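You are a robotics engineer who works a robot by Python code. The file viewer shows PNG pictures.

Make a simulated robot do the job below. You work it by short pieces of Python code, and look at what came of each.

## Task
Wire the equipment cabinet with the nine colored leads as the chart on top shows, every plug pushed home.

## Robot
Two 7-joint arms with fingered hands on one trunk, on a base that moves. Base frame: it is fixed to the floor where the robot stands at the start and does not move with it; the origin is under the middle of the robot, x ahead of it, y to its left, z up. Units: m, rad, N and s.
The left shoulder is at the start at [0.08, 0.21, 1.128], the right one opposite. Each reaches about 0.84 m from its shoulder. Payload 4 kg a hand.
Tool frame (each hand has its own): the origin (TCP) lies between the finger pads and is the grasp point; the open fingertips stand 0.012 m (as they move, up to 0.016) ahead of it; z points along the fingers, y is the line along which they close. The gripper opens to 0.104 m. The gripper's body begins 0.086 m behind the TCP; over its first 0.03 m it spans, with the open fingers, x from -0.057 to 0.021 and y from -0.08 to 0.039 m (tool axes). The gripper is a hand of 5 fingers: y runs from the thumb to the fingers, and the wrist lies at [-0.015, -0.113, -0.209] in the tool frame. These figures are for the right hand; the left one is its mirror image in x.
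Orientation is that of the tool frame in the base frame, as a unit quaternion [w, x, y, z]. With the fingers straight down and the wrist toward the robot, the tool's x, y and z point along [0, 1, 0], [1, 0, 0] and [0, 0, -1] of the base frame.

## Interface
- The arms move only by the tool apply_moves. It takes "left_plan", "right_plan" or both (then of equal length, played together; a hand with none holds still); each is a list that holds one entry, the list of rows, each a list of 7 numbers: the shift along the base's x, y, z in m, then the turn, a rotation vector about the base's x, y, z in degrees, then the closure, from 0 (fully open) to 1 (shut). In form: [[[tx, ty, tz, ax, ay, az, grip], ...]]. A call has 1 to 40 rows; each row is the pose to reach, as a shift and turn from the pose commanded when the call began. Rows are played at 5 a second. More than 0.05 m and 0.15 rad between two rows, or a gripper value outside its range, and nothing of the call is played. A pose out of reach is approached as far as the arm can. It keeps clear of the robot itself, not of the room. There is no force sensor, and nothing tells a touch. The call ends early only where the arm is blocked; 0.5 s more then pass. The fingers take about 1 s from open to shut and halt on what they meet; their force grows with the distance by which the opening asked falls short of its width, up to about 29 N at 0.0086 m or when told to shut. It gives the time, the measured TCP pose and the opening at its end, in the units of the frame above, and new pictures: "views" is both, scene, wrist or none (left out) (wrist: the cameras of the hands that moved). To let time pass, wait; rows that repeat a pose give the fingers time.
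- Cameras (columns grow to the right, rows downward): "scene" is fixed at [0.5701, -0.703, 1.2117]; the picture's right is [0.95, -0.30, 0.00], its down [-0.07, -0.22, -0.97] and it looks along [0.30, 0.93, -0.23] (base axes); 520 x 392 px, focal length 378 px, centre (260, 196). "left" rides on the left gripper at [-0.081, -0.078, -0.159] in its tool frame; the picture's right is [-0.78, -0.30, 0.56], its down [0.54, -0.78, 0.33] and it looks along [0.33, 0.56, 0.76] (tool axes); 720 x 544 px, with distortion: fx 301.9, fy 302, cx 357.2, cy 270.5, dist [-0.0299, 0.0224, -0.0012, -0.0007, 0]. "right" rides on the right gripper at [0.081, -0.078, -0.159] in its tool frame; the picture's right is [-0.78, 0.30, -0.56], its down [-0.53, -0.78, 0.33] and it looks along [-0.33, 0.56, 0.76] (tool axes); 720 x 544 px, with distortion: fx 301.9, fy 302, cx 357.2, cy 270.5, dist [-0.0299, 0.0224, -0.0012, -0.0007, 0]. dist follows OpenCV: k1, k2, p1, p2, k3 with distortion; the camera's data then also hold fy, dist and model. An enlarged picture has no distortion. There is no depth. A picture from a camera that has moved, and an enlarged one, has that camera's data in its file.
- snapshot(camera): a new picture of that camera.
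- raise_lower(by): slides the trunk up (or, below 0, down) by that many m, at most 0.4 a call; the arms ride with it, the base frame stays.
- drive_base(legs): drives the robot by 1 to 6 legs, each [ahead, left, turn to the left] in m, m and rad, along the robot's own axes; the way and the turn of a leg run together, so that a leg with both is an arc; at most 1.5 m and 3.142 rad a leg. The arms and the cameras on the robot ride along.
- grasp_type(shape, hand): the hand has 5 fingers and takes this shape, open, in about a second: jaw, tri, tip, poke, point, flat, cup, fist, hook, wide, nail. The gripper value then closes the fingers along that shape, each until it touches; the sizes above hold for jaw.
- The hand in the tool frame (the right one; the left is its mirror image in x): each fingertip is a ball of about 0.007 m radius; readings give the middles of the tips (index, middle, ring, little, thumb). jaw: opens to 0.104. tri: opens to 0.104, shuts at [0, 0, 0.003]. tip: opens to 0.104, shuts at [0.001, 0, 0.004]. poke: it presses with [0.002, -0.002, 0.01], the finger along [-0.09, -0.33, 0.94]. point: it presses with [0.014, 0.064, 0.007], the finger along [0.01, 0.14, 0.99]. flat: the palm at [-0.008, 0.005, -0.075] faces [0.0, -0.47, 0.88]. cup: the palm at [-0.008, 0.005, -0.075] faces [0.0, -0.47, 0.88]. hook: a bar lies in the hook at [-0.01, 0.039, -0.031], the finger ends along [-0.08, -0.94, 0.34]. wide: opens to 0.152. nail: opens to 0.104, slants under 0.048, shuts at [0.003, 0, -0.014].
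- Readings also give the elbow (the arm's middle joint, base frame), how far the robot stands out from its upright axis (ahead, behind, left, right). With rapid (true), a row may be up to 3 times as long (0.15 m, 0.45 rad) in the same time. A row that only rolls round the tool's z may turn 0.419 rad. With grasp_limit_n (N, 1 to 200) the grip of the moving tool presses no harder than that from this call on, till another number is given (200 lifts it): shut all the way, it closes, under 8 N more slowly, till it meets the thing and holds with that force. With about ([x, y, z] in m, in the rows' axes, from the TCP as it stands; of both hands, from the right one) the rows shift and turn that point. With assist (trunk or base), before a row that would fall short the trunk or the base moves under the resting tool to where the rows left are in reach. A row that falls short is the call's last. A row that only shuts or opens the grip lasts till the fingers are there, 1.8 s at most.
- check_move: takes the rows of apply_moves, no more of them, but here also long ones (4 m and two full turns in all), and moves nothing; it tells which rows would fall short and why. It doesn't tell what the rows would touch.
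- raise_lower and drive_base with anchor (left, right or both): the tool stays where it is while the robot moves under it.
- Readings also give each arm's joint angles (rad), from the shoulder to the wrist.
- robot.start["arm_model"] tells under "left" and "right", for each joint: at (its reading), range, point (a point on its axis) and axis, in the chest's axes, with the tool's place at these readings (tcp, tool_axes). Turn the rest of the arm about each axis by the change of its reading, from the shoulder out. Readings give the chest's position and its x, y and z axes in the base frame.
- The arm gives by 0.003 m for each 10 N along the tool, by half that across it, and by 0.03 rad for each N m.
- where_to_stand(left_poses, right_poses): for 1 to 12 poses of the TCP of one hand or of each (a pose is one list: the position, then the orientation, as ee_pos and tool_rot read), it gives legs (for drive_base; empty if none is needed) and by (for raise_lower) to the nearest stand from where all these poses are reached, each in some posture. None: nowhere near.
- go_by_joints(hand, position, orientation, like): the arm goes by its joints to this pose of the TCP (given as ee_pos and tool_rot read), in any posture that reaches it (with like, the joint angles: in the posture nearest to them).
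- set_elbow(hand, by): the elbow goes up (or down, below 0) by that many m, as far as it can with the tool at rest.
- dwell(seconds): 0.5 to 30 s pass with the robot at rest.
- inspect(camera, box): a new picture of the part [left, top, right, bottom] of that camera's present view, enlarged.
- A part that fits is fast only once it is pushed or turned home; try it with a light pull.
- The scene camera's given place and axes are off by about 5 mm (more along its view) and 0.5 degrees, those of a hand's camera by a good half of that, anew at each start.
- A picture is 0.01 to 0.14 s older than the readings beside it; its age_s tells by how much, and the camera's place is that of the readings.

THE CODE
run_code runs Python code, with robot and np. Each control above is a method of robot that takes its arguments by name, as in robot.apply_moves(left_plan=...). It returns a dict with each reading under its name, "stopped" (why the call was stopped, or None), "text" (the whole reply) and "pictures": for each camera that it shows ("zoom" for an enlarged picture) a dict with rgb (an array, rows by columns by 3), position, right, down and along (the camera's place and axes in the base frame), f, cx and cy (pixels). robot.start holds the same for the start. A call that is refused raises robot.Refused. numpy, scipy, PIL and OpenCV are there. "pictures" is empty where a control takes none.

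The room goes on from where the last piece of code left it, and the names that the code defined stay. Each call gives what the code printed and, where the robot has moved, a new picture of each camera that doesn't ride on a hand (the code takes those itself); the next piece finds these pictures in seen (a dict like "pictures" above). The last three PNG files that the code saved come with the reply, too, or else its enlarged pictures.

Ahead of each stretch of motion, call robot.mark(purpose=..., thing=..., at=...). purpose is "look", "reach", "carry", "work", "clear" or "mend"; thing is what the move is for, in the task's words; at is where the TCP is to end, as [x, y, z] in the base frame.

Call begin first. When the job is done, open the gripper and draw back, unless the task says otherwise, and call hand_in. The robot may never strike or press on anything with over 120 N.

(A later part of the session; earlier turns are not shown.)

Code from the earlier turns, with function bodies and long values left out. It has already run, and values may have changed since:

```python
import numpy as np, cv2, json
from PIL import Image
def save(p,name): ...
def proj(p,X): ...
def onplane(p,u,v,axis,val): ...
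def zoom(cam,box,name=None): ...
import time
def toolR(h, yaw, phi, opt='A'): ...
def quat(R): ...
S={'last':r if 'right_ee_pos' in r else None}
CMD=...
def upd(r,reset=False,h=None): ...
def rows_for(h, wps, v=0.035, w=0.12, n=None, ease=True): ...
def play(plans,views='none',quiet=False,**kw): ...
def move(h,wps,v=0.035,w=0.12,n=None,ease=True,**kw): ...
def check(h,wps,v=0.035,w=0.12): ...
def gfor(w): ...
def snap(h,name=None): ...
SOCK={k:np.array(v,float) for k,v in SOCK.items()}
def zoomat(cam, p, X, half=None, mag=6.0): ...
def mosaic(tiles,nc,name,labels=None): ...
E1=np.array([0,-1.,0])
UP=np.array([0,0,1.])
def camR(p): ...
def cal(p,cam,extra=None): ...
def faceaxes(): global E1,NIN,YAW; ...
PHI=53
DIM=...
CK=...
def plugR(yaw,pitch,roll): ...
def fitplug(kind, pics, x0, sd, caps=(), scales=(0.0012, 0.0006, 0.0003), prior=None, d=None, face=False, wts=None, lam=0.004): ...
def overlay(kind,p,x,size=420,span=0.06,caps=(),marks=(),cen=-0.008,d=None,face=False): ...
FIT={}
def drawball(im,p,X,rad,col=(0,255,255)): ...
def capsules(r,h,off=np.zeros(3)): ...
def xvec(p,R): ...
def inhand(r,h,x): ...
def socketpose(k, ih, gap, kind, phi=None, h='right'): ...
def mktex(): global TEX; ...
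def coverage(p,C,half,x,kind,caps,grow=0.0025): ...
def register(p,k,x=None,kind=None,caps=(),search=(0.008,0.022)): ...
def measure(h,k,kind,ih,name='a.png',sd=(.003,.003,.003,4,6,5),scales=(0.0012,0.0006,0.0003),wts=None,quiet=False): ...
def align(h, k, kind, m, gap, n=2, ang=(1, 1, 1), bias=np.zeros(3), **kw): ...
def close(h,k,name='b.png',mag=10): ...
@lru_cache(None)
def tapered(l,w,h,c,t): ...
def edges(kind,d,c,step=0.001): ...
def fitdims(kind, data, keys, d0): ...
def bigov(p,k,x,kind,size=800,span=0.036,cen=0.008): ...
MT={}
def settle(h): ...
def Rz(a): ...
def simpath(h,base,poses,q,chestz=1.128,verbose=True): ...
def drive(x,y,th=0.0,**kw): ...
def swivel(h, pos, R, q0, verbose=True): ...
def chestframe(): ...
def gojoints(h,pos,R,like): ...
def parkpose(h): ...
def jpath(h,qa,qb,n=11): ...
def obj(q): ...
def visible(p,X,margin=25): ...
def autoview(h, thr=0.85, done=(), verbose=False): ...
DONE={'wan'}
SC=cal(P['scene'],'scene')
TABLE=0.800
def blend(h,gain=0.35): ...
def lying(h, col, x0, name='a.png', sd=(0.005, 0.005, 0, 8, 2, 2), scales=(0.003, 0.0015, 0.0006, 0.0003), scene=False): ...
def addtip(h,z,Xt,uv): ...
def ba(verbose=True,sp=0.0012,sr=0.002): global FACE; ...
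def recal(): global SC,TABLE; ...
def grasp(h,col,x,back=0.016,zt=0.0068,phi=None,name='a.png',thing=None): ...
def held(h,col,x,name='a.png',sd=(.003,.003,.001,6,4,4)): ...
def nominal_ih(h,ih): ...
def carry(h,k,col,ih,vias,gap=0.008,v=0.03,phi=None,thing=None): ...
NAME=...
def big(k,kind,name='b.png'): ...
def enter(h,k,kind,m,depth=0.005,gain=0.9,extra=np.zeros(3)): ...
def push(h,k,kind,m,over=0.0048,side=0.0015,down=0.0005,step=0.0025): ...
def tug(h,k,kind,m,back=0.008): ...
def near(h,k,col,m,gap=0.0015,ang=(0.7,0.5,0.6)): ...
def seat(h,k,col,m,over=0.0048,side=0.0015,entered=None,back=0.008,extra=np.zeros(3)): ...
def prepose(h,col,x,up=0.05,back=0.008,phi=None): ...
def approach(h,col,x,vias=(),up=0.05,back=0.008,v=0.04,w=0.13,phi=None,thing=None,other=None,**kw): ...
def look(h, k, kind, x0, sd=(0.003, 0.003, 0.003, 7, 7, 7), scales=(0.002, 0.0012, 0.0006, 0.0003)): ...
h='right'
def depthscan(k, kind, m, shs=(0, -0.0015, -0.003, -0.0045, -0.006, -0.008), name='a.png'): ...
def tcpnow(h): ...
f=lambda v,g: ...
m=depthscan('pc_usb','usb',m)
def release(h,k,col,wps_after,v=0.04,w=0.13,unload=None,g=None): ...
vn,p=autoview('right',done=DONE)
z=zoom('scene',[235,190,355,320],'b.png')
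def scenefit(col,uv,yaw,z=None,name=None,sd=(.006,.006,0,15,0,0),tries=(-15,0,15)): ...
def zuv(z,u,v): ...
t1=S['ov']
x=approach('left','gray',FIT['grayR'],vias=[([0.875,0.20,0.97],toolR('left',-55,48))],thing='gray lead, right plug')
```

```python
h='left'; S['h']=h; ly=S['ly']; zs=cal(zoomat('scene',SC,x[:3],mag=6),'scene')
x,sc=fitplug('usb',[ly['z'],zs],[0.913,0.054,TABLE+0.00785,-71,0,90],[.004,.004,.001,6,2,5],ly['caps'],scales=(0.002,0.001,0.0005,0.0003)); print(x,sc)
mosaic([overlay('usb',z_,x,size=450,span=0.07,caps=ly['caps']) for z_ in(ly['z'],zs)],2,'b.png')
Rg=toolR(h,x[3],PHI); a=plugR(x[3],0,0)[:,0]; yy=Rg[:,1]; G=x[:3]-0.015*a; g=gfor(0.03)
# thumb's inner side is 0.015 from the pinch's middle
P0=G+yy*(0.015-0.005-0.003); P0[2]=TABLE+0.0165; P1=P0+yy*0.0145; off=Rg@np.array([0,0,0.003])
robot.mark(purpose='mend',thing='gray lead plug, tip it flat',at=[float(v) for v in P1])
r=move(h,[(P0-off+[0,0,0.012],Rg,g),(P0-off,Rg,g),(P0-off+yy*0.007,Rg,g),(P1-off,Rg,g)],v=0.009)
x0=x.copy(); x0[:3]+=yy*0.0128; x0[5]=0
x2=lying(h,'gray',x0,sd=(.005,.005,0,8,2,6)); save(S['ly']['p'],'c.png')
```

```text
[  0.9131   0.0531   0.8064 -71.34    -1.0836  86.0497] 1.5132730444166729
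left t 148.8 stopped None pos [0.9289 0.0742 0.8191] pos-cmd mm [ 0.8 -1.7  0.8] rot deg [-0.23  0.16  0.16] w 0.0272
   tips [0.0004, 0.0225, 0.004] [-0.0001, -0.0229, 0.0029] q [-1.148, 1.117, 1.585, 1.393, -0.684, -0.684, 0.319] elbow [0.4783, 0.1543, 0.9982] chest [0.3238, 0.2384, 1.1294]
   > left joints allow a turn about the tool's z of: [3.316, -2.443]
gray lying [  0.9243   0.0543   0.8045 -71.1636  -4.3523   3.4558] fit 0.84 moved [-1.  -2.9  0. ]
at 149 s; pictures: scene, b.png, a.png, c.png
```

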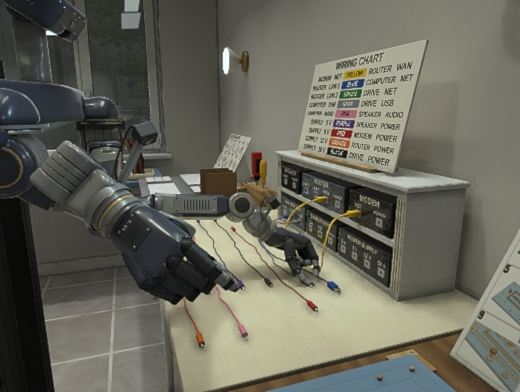

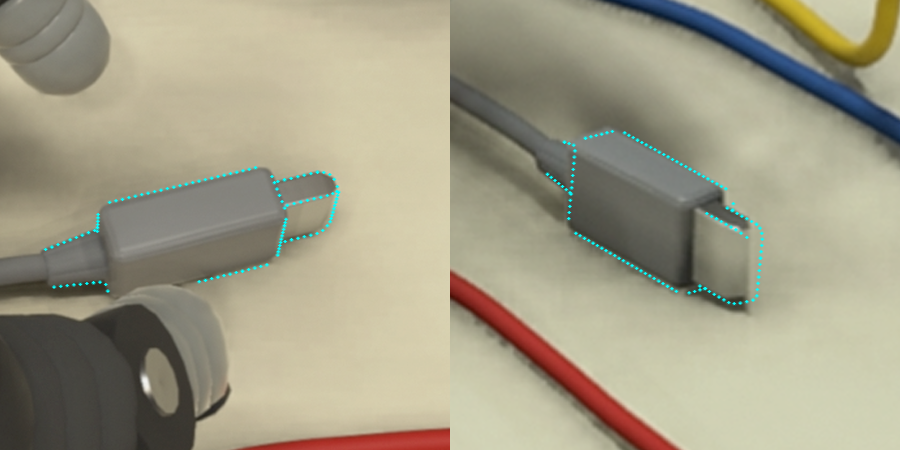

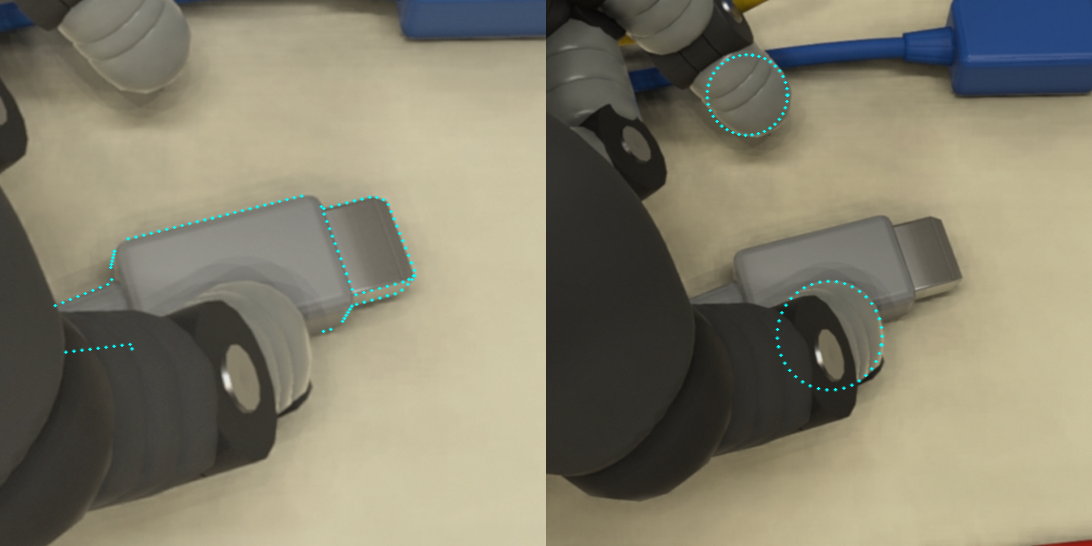

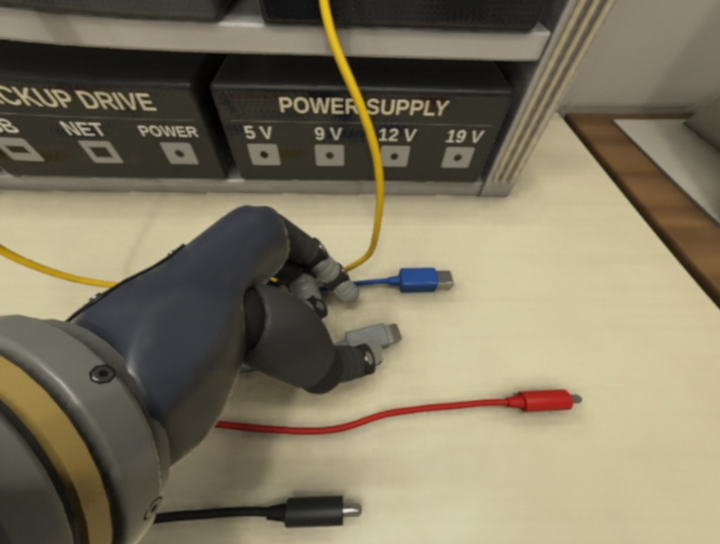

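```python
def held(h,col,x,name='a.png',sd=(.003,.003,.002,6,4,4),scene=True):
    kind=CK[col]; p,_=settle(h); r=S['last']; off=np.zeros(3)
    z=cal(zoomat(h,cal(p,h),x[:3]-0.012*plugR(*x[3:])[:,0],mag=4),h); sd=list(sd); caps=capsules(r,h,off)
    if kind in('power','audio'): sd[5]=0
    x0=np.array(x); x0[4]=0; x0[5]=0
    x2,sc=fitplug(kind,[z],x0,sd,caps,scales=(0.002,0.001,0.0005,0.0003)); zs=cal(zoomat('scene',SC,x2[:3],mag=6),'scene'); ih=inhand(r,h,x2)
    mid=(caps[0][0]+caps[1][0])/2; print('held',x2,'fit %.2f'%sc,'in hand',ih[0],'pinch in plug axes',(plugR(*x2[3:]).T@(mid-x2[:3])*1e3).round(1))
    mosaic([overlay(kind,z,x2,size=560,span=0.07,caps=caps),overlay(kind,zs,x2,size=560,span=0.07,caps=caps)],2,name); return ih
def grasp(h,col,x,back=0.016,zt=0.006,phi=None,name='a.png',thing=None,force=200,high=0.018,gw=0.013):
    kind=CK[col]; a=plugR(x[3],0,0)[:,0]; G=x[:3]-back*a; G[2]=TABLE+zt; Rg=toolR(h,x[3],phi or PHI); Tg=G-Rg@np.array([0,0,0.003]); g=gfor(DIM[kind]['W']+gw)
    robot.mark(purpose='reach',thing=thing or col+' lead plug',at=[float(v) for v in Tg])
    rows=rows_for(h,[(Tg+[0,0,high],Rg,g),(Tg,Rg,g)],v=0.016 if high>0.012 else 0.007); rows+=[rows[-1][:6]+[gfor(DIM[kind]['W']+0.005)],rows[-1][:6]+[1.0]]
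    r=play({h:rows},grasp_limit_n=force); return held(h,col,x,name)
IH=grasp(h,'gray',x2,zt=0.0055,force=5,high=0.0105,back=0.018,thing='gray lead, right plug')
```

```text
left t 151.2 stopped None pos [0.9191 0.0721 0.811 ] pos-cmd mm [ 1.2 -0.9  3.7] rot deg [-0.36 -0.19  0.01] w 0.0205
   tips [-0.0011, 0.0148, 0.003] [-0.0007, -0.0152, 0.0022] q [-1.183, 1.107, 1.616, 1.401, -0.672, -0.648, 0.319] elbow [0.468, 0.1513, 0.9959] chest [0.3234, 0.2385, 1.1294]
   > left joints allow a turn about the tool's z of: [3.491, -2.443]
held [  0.9253   0.0545   0.8034 -73.8236  -1.8272   0.192 ] fit 0.86 in hand [-0.0108  0.0002  0.0182] pinch in plug axes [-17.5  -1.2   5.9]
at 151 s; pictures: scene, a.png
```

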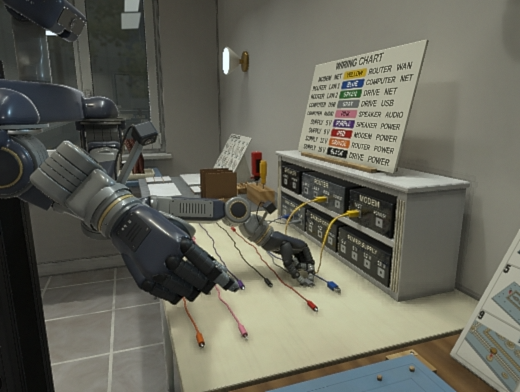

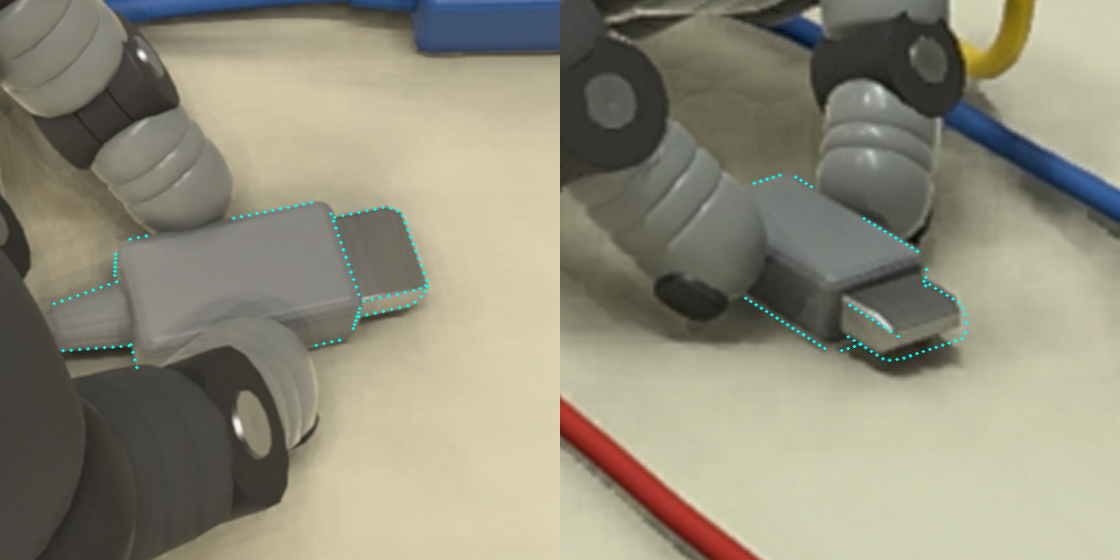

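```python
def settle(h,n=4,dt=0.9):
    p=snap(h); i=0
    for i in range(n):
        time.sleep(dt); q=snap(h); same=np.allclose(q['position'],p['position'],atol=1e-6) and np.abs(cv2.GaussianBlur(q['rgb'].astype(np.float32)-p['rgb'],(0,0),2)[295:360,305:415]).max()<9; p=q
        if same: break
    r=dict(S['last']); R=camR(p)@MT[h][1].T; r[h+'_ee_pos']=list(p['position']-R@MT[h][0]); r[h+'_tool_rot']=quat(R); S['last']=r; return p,i
settle.__defaults__=(2,0.4)
def pinchinfo(m):
    x=m['x']; mid=(m['caps'][0][0]+m['caps'][1][0])/2; v=plugR(x[3],x[4],0).T@(mid-x[:3])*1e3; print('  pinch in plug axes',v.round(1)); return v
def carry(h,k,col,ih,vias,gap=0.008,v=0.03,phi=None,thing=None,lift=True):
    kind=CK[col]; S['h']=h; Tp,Rp=socketpose(k,ih,gap,kind,phi=phi or PHI,h=h); c=CMD[h]
    wps=[(np.array(p_,float),toolR(h,y_,phi or PHI),1) for p_,y_ in vias]+[(Tp,Rp,1)]
    if lift:
        c0=c['p']; c['p']=c0+UP*0.006; rows=[[0,0,0.003,0,0,0,1.],[0,0,0.006,0,0,0,1.]]+[r_[:2]+[r_[2]+0.006]+r_[3:] for r_ in rows_for(h,wps,v=v)]; c['p']=c0
    else: rows=rows_for(h,wps,v=v)
    rr=robot.check_move(**{h+'_plan':[rows]})
    if 'every row is in reach' not in rr['text']: print(rr['text']); return None
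    robot.mark(purpose='carry',thing=thing or '%s lead plug to %s'%(col,NAME[k]),at=[float(a) for a in Tp])
    r=play({h:rows}); blend(h); settle(h); m=measure(h,k,kind,ih,scales=(0.002,0.0012,0.0006,0.0003)); pinchinfo(m); return m
IH=nominal_ih(h,(IH[0]+toolR(h,0,PHI).T@np.array([0,0,0.0008]),IH[1])); T0=CMD[h]['p']; Tp,_=socketpose('dr_usb',IH,0.008,'usb',phi=PHI,h=h)
m=carry(h,'dr_usb','gray',IH,[(T0+[-0.008,0.003,0.035],-70),([0.865,0.20,0.905],-42),([0.925,0.345,0.895],-8),(Tp-NIN*0.022+[0,0,0.012],1)],v=0.035)
save(m['p'],'b.png')
```

```text
left t 155.1 stopped None pos [1.0212 0.3528 0.8515] pos-cmd mm [1.4 1.1 0.6] rot deg [-0.03 -0.34  0.17] w 0.0146
   tips [-0.0013, 0.0121, 0.0034] [-0.0027, -0.0134, 0.003] q [-0.728, 1.203, 1.447, 1.126, -1.932, -0.974, 1.976] elbow [0.5896, 0.1784, 1.0165] chest [0.3237, 0.2389, 1.1292]
   > left joints allow a turn about the tool's z of: [0.873, -1.571]
reg 0.84 shift [ 0.6 -0.   0.2] fit 1.51 tip-socket mm: in -7.0 right -0.7 up 0.6 | shoulder in -16.6 | yaw 2.7 pitch -0.5 roll -0.1 | vs expected [ 0.9  0.8 -0.3]
  pinch in plug axes [-17.1  -0.8   6. ]
at 155 s; pictures: scene, a.png, b.png
```

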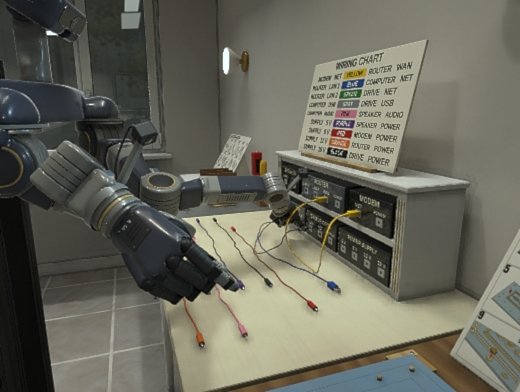

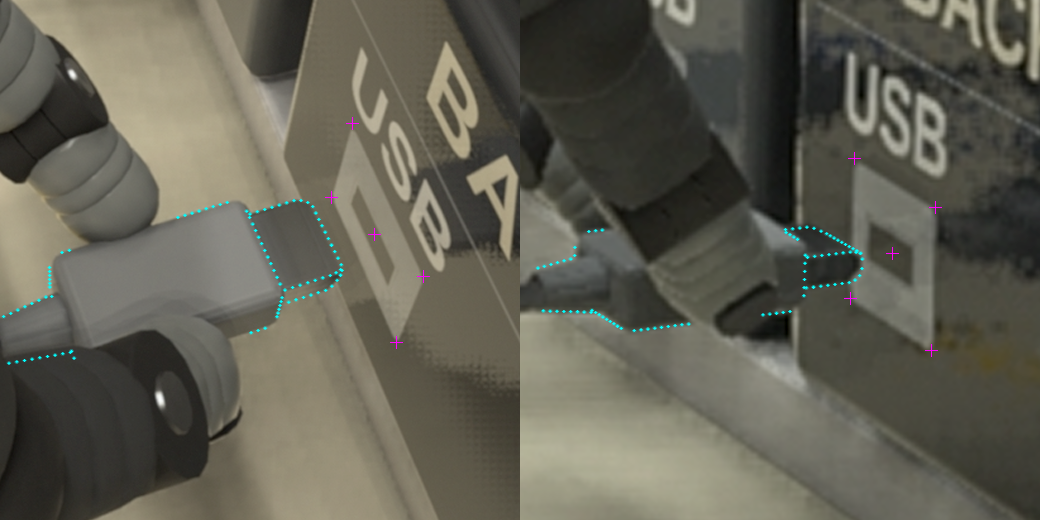

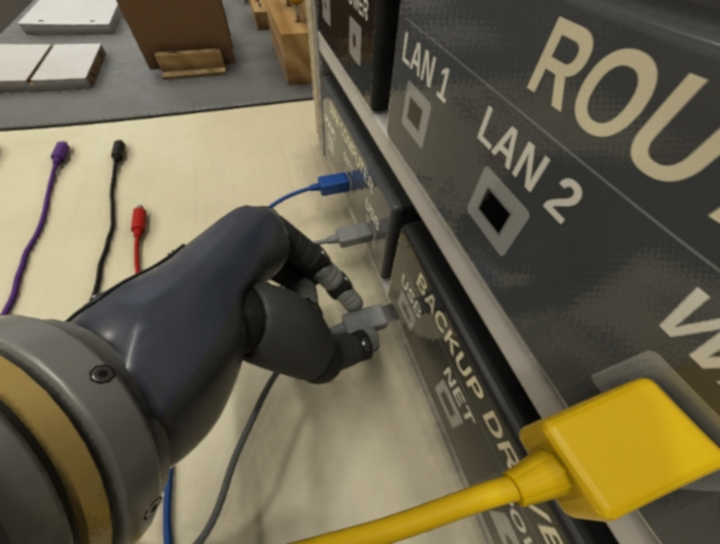

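```python
m=near(h,'dr_usb','gray',m,gap=0.0015,ang=(0.8,0.5,0.5)); pinchinfo(m); big('dr_usb','usb')
d=m['d']
if abs(d@E1)<0.0016 and abs(d[2])<0.0016 and m['sc']>1.3:
    m=enter(h,'dr_usb','usb',m,depth=0.006); pinchinfo(m); z=close(h,'dr_usb','c.png')
```

```text
align dT mm [ 5.4  0.6 -0.8] turn [ 0.1 -0.3 -2.1]
left t 156.8 stopped None pos [1.0246 0.3504 0.8495] pos-cmd mm [-1.1 -2.3 -0.8] rot deg [0.02 0.07 0.16] w 0.0149
   tips [-0.0013, 0.0121, 0.0034] [-0.0015, -0.0155, 0.0029] q [-0.723, 1.199, 1.45, 1.129, -1.911, -0.942, 1.936] elbow [0.5895, 0.1785, 1.0168] chest [0.3238, 0.239, 1.1292]
   > left joints allow a turn about the tool's z of: [0.698, -1.571]
reg 0.83 shift [ 1.1 -0.2  0.3] fit 1.46 tip-socket mm: in -2.5 right 0.7 up -0.5 | shoulder in -12.1 | yaw 0.6 pitch -0.1 roll -0.7 | vs expected [-0.2 -0.   0.3]
  pinch in plug axes [-17.4  -1.9   5.6]
left t 158.1 stopped None pos [1.0358 0.3522 0.8503] pos-cmd mm [ 1.6 -1.5 -0.4] rot deg [0.13 0.07 0.19] w 0.0155
   tips [-0.0007, 0.0128, 0.0035] [-0.0012, -0.0139, 0.0032] q [-0.688, 1.204, 1.435, 1.087, -1.916, -0.949, 1.948] elbow [0.6004, 0.187, 1.0185] chest [0.3236, 0.239, 1.1292]
   > left joints allow a turn about the tool's z of: [0.698, -1.571]
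reg 0.77 shift [0.5 0.  0.1] fit 1.39 tip-socket mm: in 2.9 right -0.3 up -0.0 | shoulder in -6.7 | yaw 1.0 pitch 4.6 roll 8.4 | vs expected [-3.8 -0.4  0.3]
  pinch in plug axes [-13.3  -0.4   6. ]
at 158 s; pictures: scene, b.png, a.png, c.png
```

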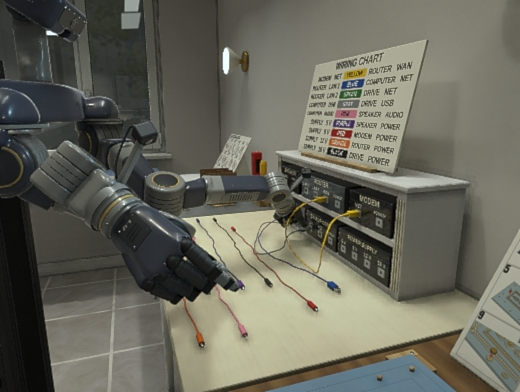

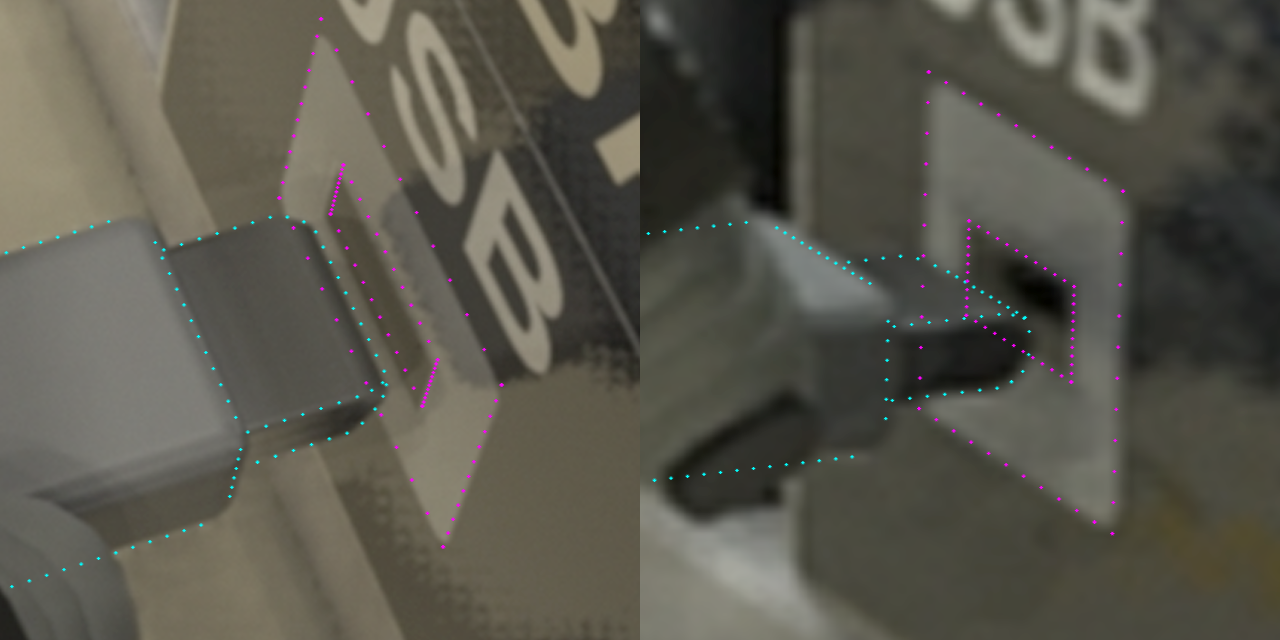

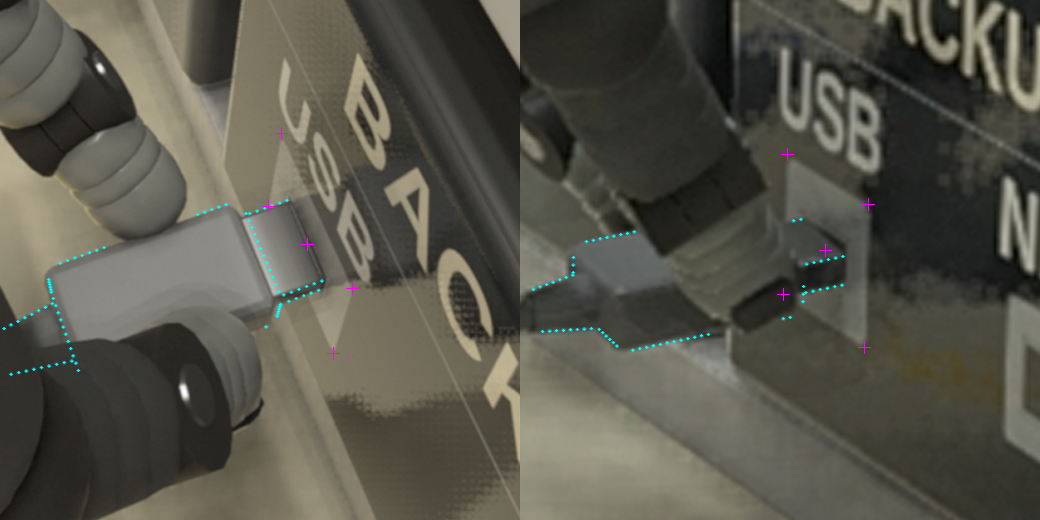

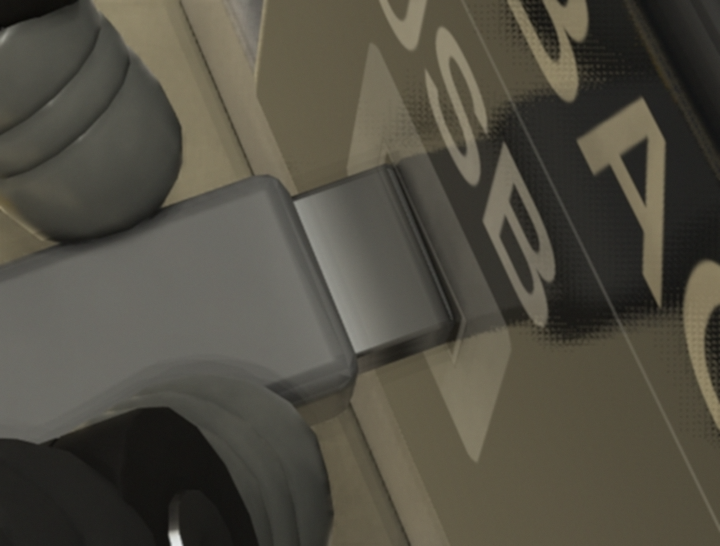

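```python
r=align(h,'dr_usb','usb',m,-0.0065,n=4,ang=(0.5,1.0,1.1)); settle(h)
m=measure(h,'dr_usb','usb',m['ih'],sd=(.003,.003,.003,6,6,6),scales=(0.002,0.0012,0.0006,0.0003),name=None); m=depthscan('dr_usb','usb',m); z=close(h,'dr_usb')
```

```text
align dT mm [4.2 1.5 1.9] turn [-9.4  4.1 -0.9]
left t 159.5 stopped None pos [1.0403 0.3534 0.8523] pos-cmd mm [ 2.  -1.8 -0.4] rot deg [ 0.17 -0.25  0.22] w 0.0
   tips [-0.0024, 0.0072, 0.0049] [-0.0007, -0.0072, 0.0035] q [-0.627, 1.337, 1.545, 1.108, -1.834, -0.929, 1.766] elbow [0.6237, 0.1833, 1.0552] chest [0.3234, 0.2381, 1.1269]
   > left joints allow a turn about the tool's z of: [0.698, -1.571]
reg 0.59 shift [0.8 1.  0.4] fit 1.05 tip-socket mm: in 9.2 right 6.6 up 5.1 | shoulder in -0.3 | yaw 1.4 pitch -3.8 roll 3.6 | vs expected [ 2.5 -5.9  3.8]
depth scan [('-1.9', '0.89'), ('-3.2', '0.87'), ('-5.1', '0.80'), ('-5.2', '0.79'), ('-7.4', '0.76'), ('2.4', '0.75')]
  shoulder in -1.9 right 0.3 up 0.3 yaw -2.7 pitch -3.5 roll -2.9 pinch in plug axes [-13.5  -0.6   6.2]
at 159 s; pictures: scene, a.png, b.png
```

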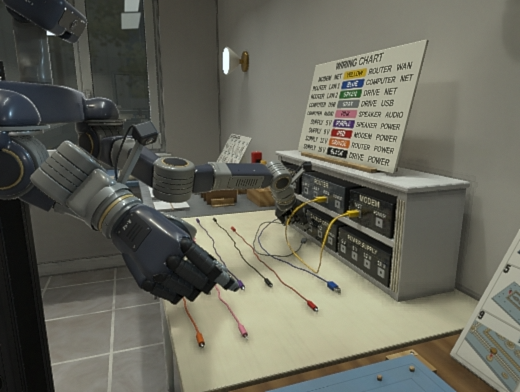

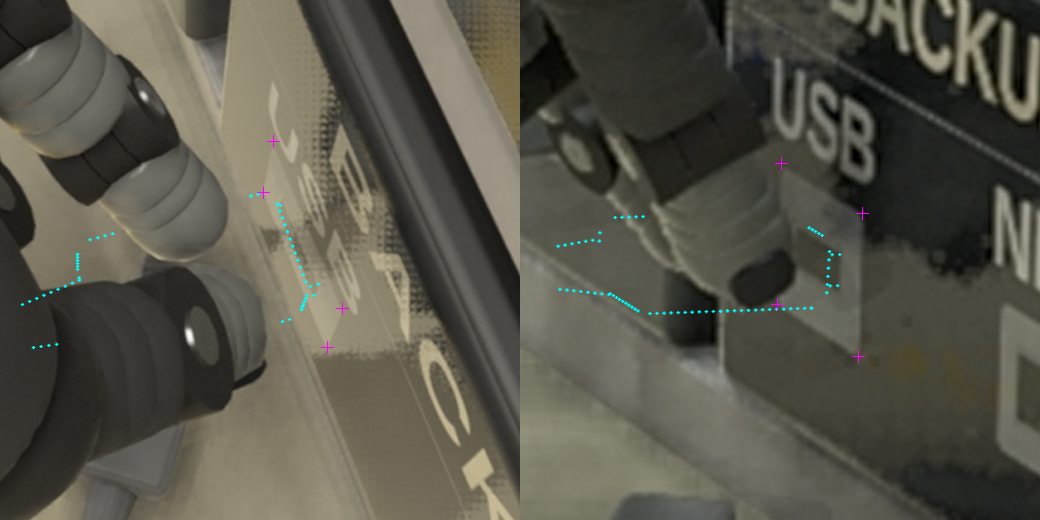

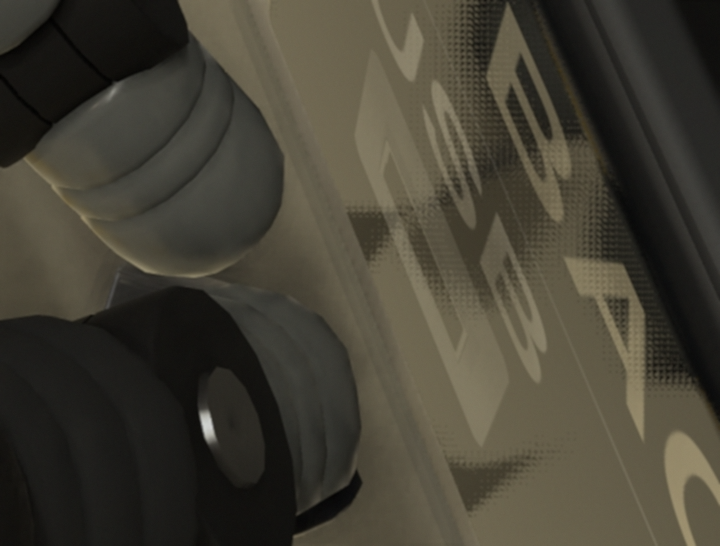

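```python
p=snap('left','a.png'); zA=cal(zoom('scene',[250,200,320,262],'b.png'),'scene'); zB=zoom('left',[250,270,430,420],'c.png')
```

```text
at 159 s; pictures: a.png, b.png, c.png
```

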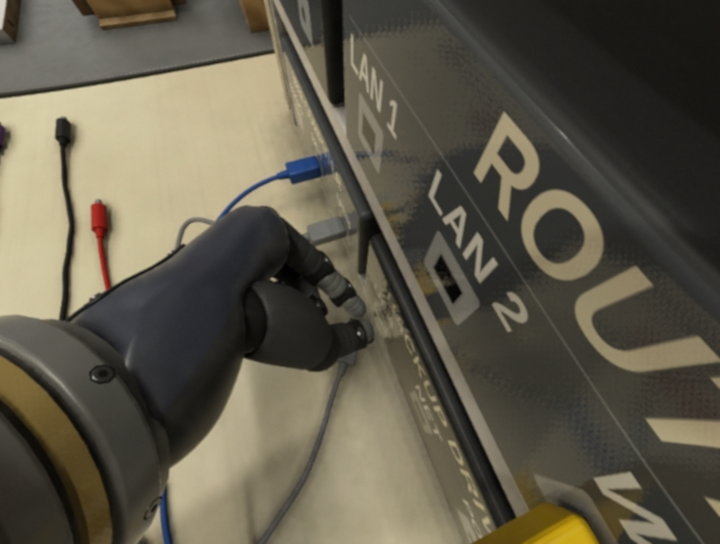

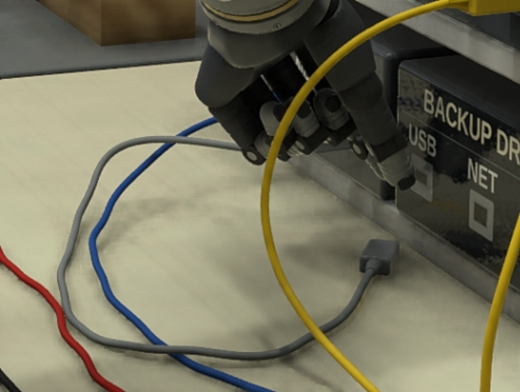

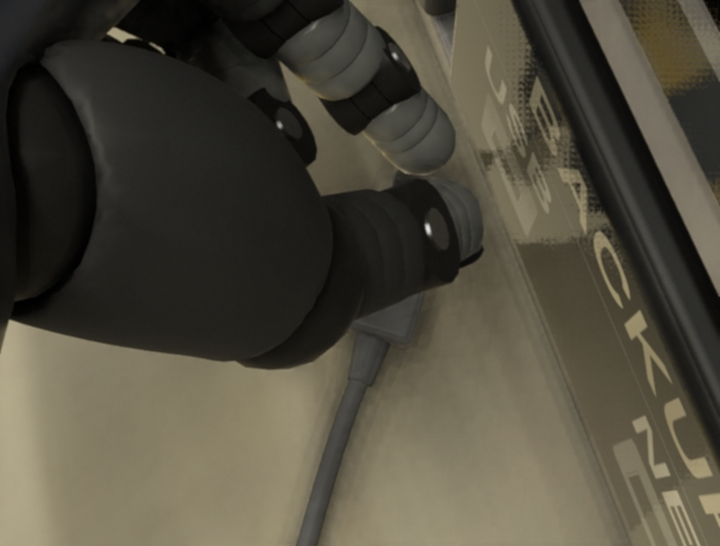

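```python
h='left'; c=CMD[h]
robot.mark(purpose='mend',thing='gray lead plug, regrip with the nail pinch',at=[0.955,0.37,0.90])
r=move(h,[(c['p']-NIN*0.02+UP*0.012,c['R'],0.85),(np.array([0.955,0.372,0.90]),toolR(h,8,60),0.6)],v=0.03,grasp_limit_n=200)
r=robot.grasp_type(shape='nail',hand=h); upd(r); c['g']=0.0
r=play({h:[[0,0,0,0,0,0,gfor(0.024)]]}); print(r['left_fingertips'])
p=snap(h,'a.png'); zN=cal(zoomat('scene',SC,np.array(r['left_ee_pos'])+[-0.01,0,0.02],mag=6),'scene'); Image.fromarray(zN['rgb']).resize((1040,784),Image.BICUBIC).save('b.png')
zC=cal(zoomat('scene',SC,p['position'],mag=6),'scene'); im=zC['rgb'].copy(); drawball(im,zC,cal(p,h)['position'],0.02); Image.fromarray(im).save('c.png')
```

```text
left t 161.0 stopped None pos [0.9546 0.3703 0.9016] pos-cmd mm [-0.4 -1.7  1.6] rot deg [ 0.03 -0.1   0.32] w 0.0388
   tips [0.0001, 0.0282, 0.0033] [0.0005, -0.0284, 0.0026] q [-0.846, 1.328, 1.471, 1.361, -1.983, -1.133, 1.799] elbow [0.5663, 0.1515, 1.0548] chest [0.3246, 0.2404, 1.1299]
   > left joints allow a turn about the tool's z of: [0.873, -1.745]
left t 164.4 stopped None pos [0.9547 0.3715 0.8995] pos-cmd mm [-0.3 -0.5 -0.5] rot deg [-0.08 -0.11  0.29] w 0.0237
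   tips [-0.0017, 0.0186, -0.0141] [-0.0028, -0.0201, -0.015] q [-0.846, 1.328, 1.473, 1.365, -1.981, -1.129, 1.798] elbow [0.5663, 0.1515, 1.0548] chest [0.3246, 0.2403, 1.1299]
   > left joints allow a turn about the tool's z of: [0.873, -1.745]
[[-0.0017, 0.0186, -0.0141], [0.009, -0.004, -0.0468], [0.0252, -0.0068, -0.055], [0.0363, -0.0078, -0.0614], [-0.0028, -0.0201, -0.015]]
at 164 s; pictures: scene, a.png, b.png, c.png
```

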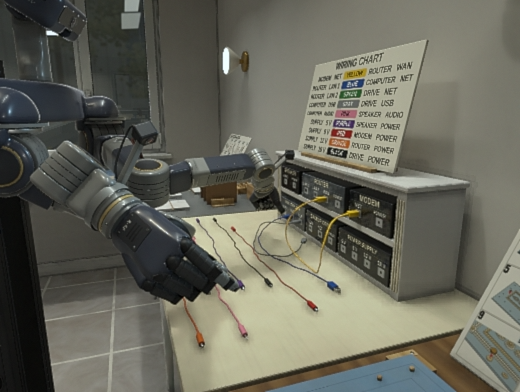

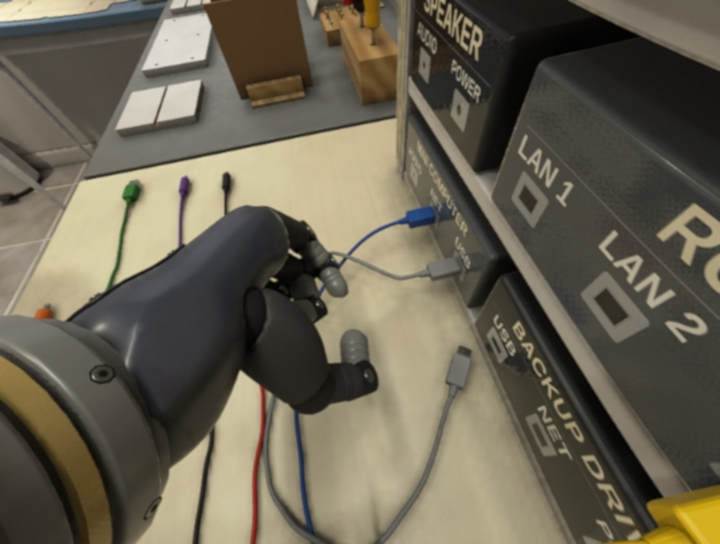

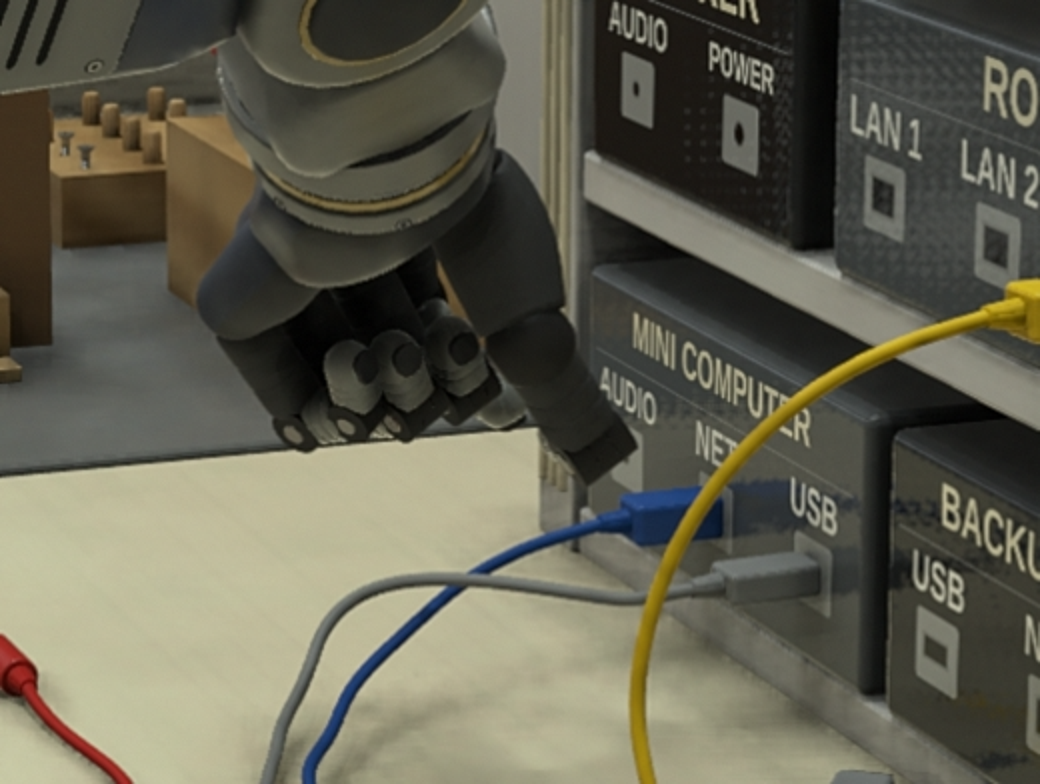

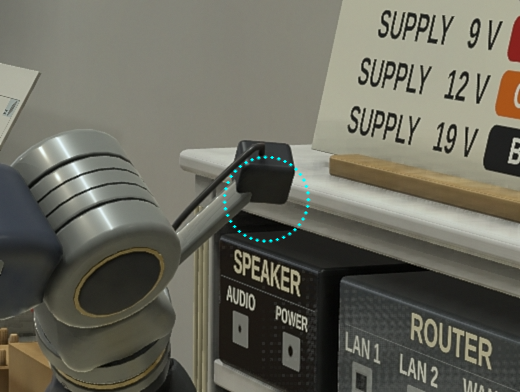

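```python
pc=cal(p,h); X=onplane(pc,459,369,2,0.805); print(X)
zh=cal(zoomat(h,pc,X,mag=6),h); zs=cal(zoomat('scene',SC,X,mag=6),'scene')
x,sc=fitplug('usb',[zh,zs],np.r_[X+0.011*plugR(65,0,0)[:,0],65,0,0],[.005,.005,.002,12,4,8],scales=(0.003,0.0015,0.0006,0.0003)); print(x,sc, (x[:3]-SOCK['dr_usb'])@NIN)
mosaic([overlay('usb',z_,x,size=500,span=0.07) for z_ in(zh,zs)],2,'a.png')
for uv in[(448,398),(435,440),(415,495),(385,535)]: print(onplane(pc,*uv,2,0.802))
xg=x.copy()
```

```text
[1.0321 0.3507 0.805 ]
[ 1.0394  0.3595  0.805  57.8357 -0.9345  3.84  ] 1.304043506476218 -0.017223523286288116
[1.0159 0.33   0.802 ]
[0.9962 0.3018 0.802 ]
[0.9717 0.2702 0.802 ]
[0.9455 0.2518 0.802 ]
at 164 s; pictures: a.png
```

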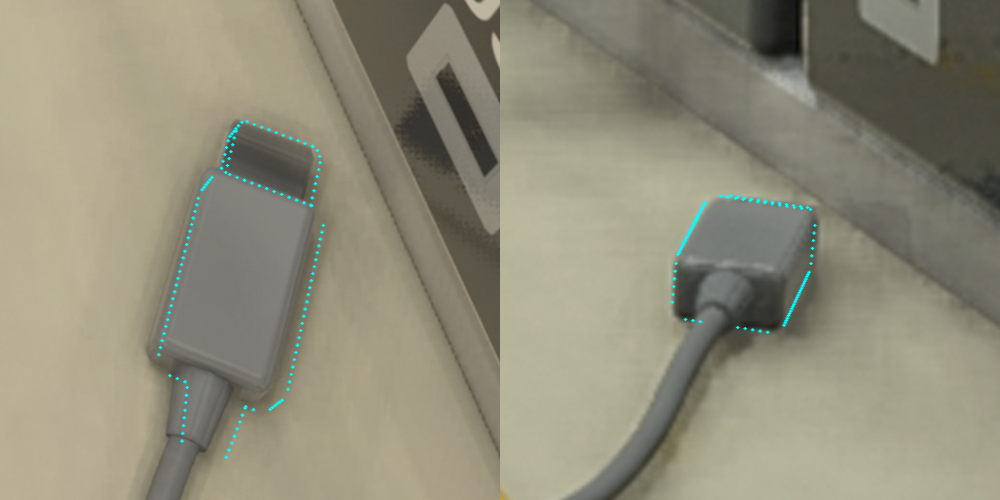

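```python
import time
ps=snap('scene'); pl=snap('left')
from PIL import Image
Image.fromarray(cv2.resize(ps['rgb'],(1040,784),interpolation=cv2.INTER_CUBIC)).save('a.png')
Image.fromarray(pl['rgb']).save('b.png')
z=zoomat('scene',SC,xg[:3],mag=4); save(z,'c.png')
r=S['last']; print({k:v for k,v in r.items() if k not in('pictures','text')})
print(xg, CMD['left'])
```

```text
{'stopped': None, 'clock': 164.4, 'left_ee_pos': [0.9547, 0.3715, 0.8995], 'left_tool_rot': [0.259, -0.07, 0.963, 0.018], 'left_grip_width': 0.0237, 'left_shape': 'nail', 'left_fingertips': [[-0.0017, 0.0186, -0.0141], [0.009, -0.004, -0.0468], [0.0252, -0.0068, -0.055], [0.0363, -0.0078, -0.0614], [-0.0028, -0.0201, -0.015]], 'left_joint angles': [-0.846, 1.328, 1.473, 1.365, -1.981, -1.129, 1.798], 'left_elbow': [0.5663, 0.1515, 1.0548], 'right_ee_pos': [0.6505, -0.2773, 1.0105], 'right_tool_rot': [-0.018, 0.905, 0.041, 0.423], 'right_grip_width': 0.029, 'right_shape': 'tip', 'right_fingertips': [[0.0003, 0.0221, 0.0035], [-0.0092, -0.0044, -0.0476], [-0.0251, -0.0068, -0.0551], [-0.0359, -0.0087, -0.0621], [-0.0005, -0.0229, 0.0032]], 'right_joint angles': [-0.26, 1.002, 1.229, 2.222, -0.251, -1.688, 0.145], 'right_elbow': [0.5968, 0.0362, 0.9622], "left joints allow a turn about the tool's z of": [0.873, -1.745], 'trunk travel left (down, up)': [-0.503, 0.337], 'robot x, y, heading': [0.3197, 0.2398, -0.265], 'stands out': [0.6, 0.27, 0.343, 0.482], 'chest position': [0.3246, 0.2403, 1.1299], 'chest axes': [[0.9658, -0.2591, -0.0027], [0.2591, 0.9658, 0.0007], [0.0024, -0.0014, 1.0]]}
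[ 1.0394  0.3595  0.805  57.8357 -0.9345  3.84  ] {'p': array([0.955, 0.372, 0.9  ]), 'R': array([[-0.8576, -0.1392,  0.4951],
       [-0.1205,  0.9903,  0.0696],
       [-0.5   ,  0.    , -0.866 ]]), 'g': 0.7692307692307692, 'n': 1}
at 164 s; pictures: a.png, b.png, c.png
```

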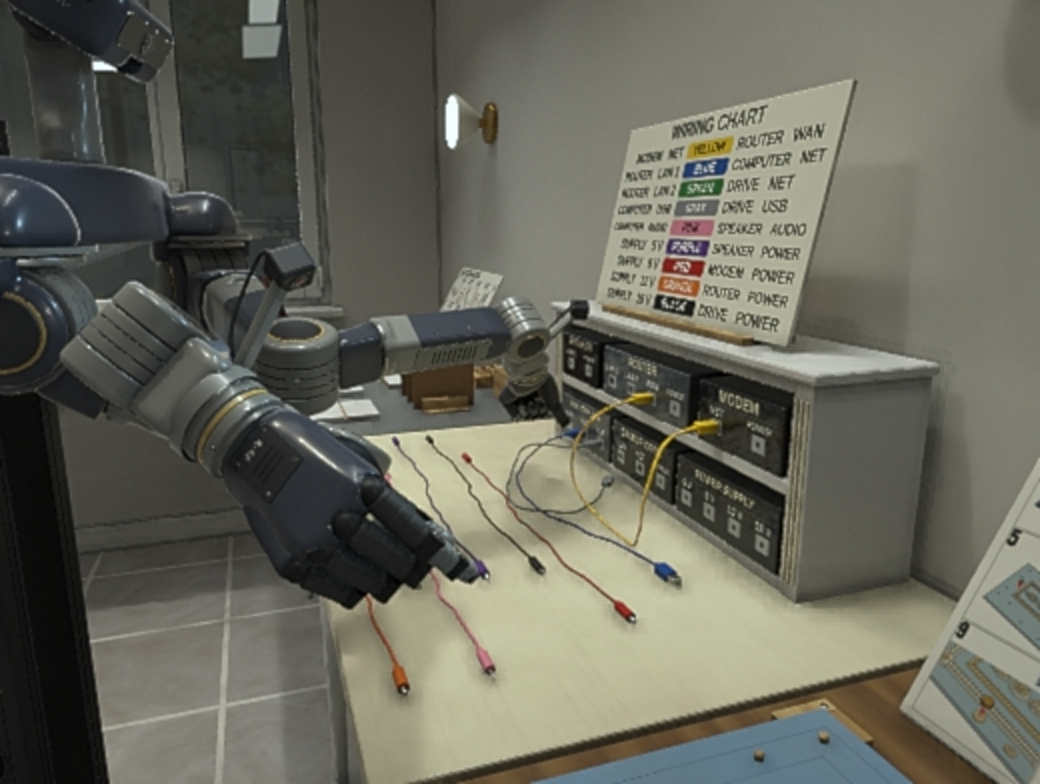

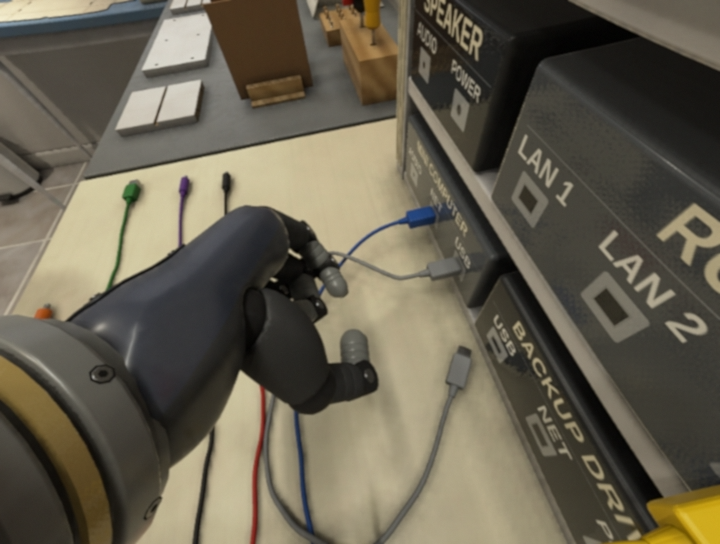

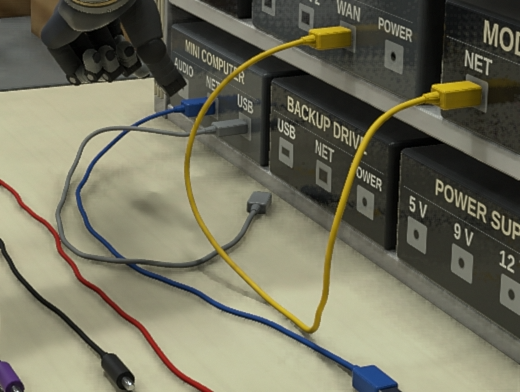

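```python
pp,Rp=parkpose('left'); print(pp)
wps=[(np.array([0.90,0.43,0.97]),toolR('left',-5,52),CMD['left']['g']),(pp,Rp,CMD['left']['g'])]
check('left',wps,v=0.04,w=0.13)
G=xg[:3]-0.016*plugR(xg[3],0,0)[:,0]
Rg=toolR('right',40,PHI); Rs=toolR('right',YAW,PHI)
poses=[list(G+[0,0,0.003])+quat(Rg), list(SOCK['dr_usb']-NIN*0.016)+quat(Rs)]
poses=[[float(a) for a in p] for p in poses]
print(robot.where_to_stand(right_poses=poses)['text'])
```

```text
[0.864  0.5273 1.01  ]
every row is in reach
left fingertips at the last pose, as now bent (base frame): [[0.868, 0.547, 1.02], [0.828, 0.547, 1.033], [0.813, 0.554, 1.026], [0.803, 0.56, 1.021], [0.845, 0.516, 1.021]]
legs: [[0.225, 0.15, 0.0]]
by: 0.0
at 164 s; pictures: scene
```

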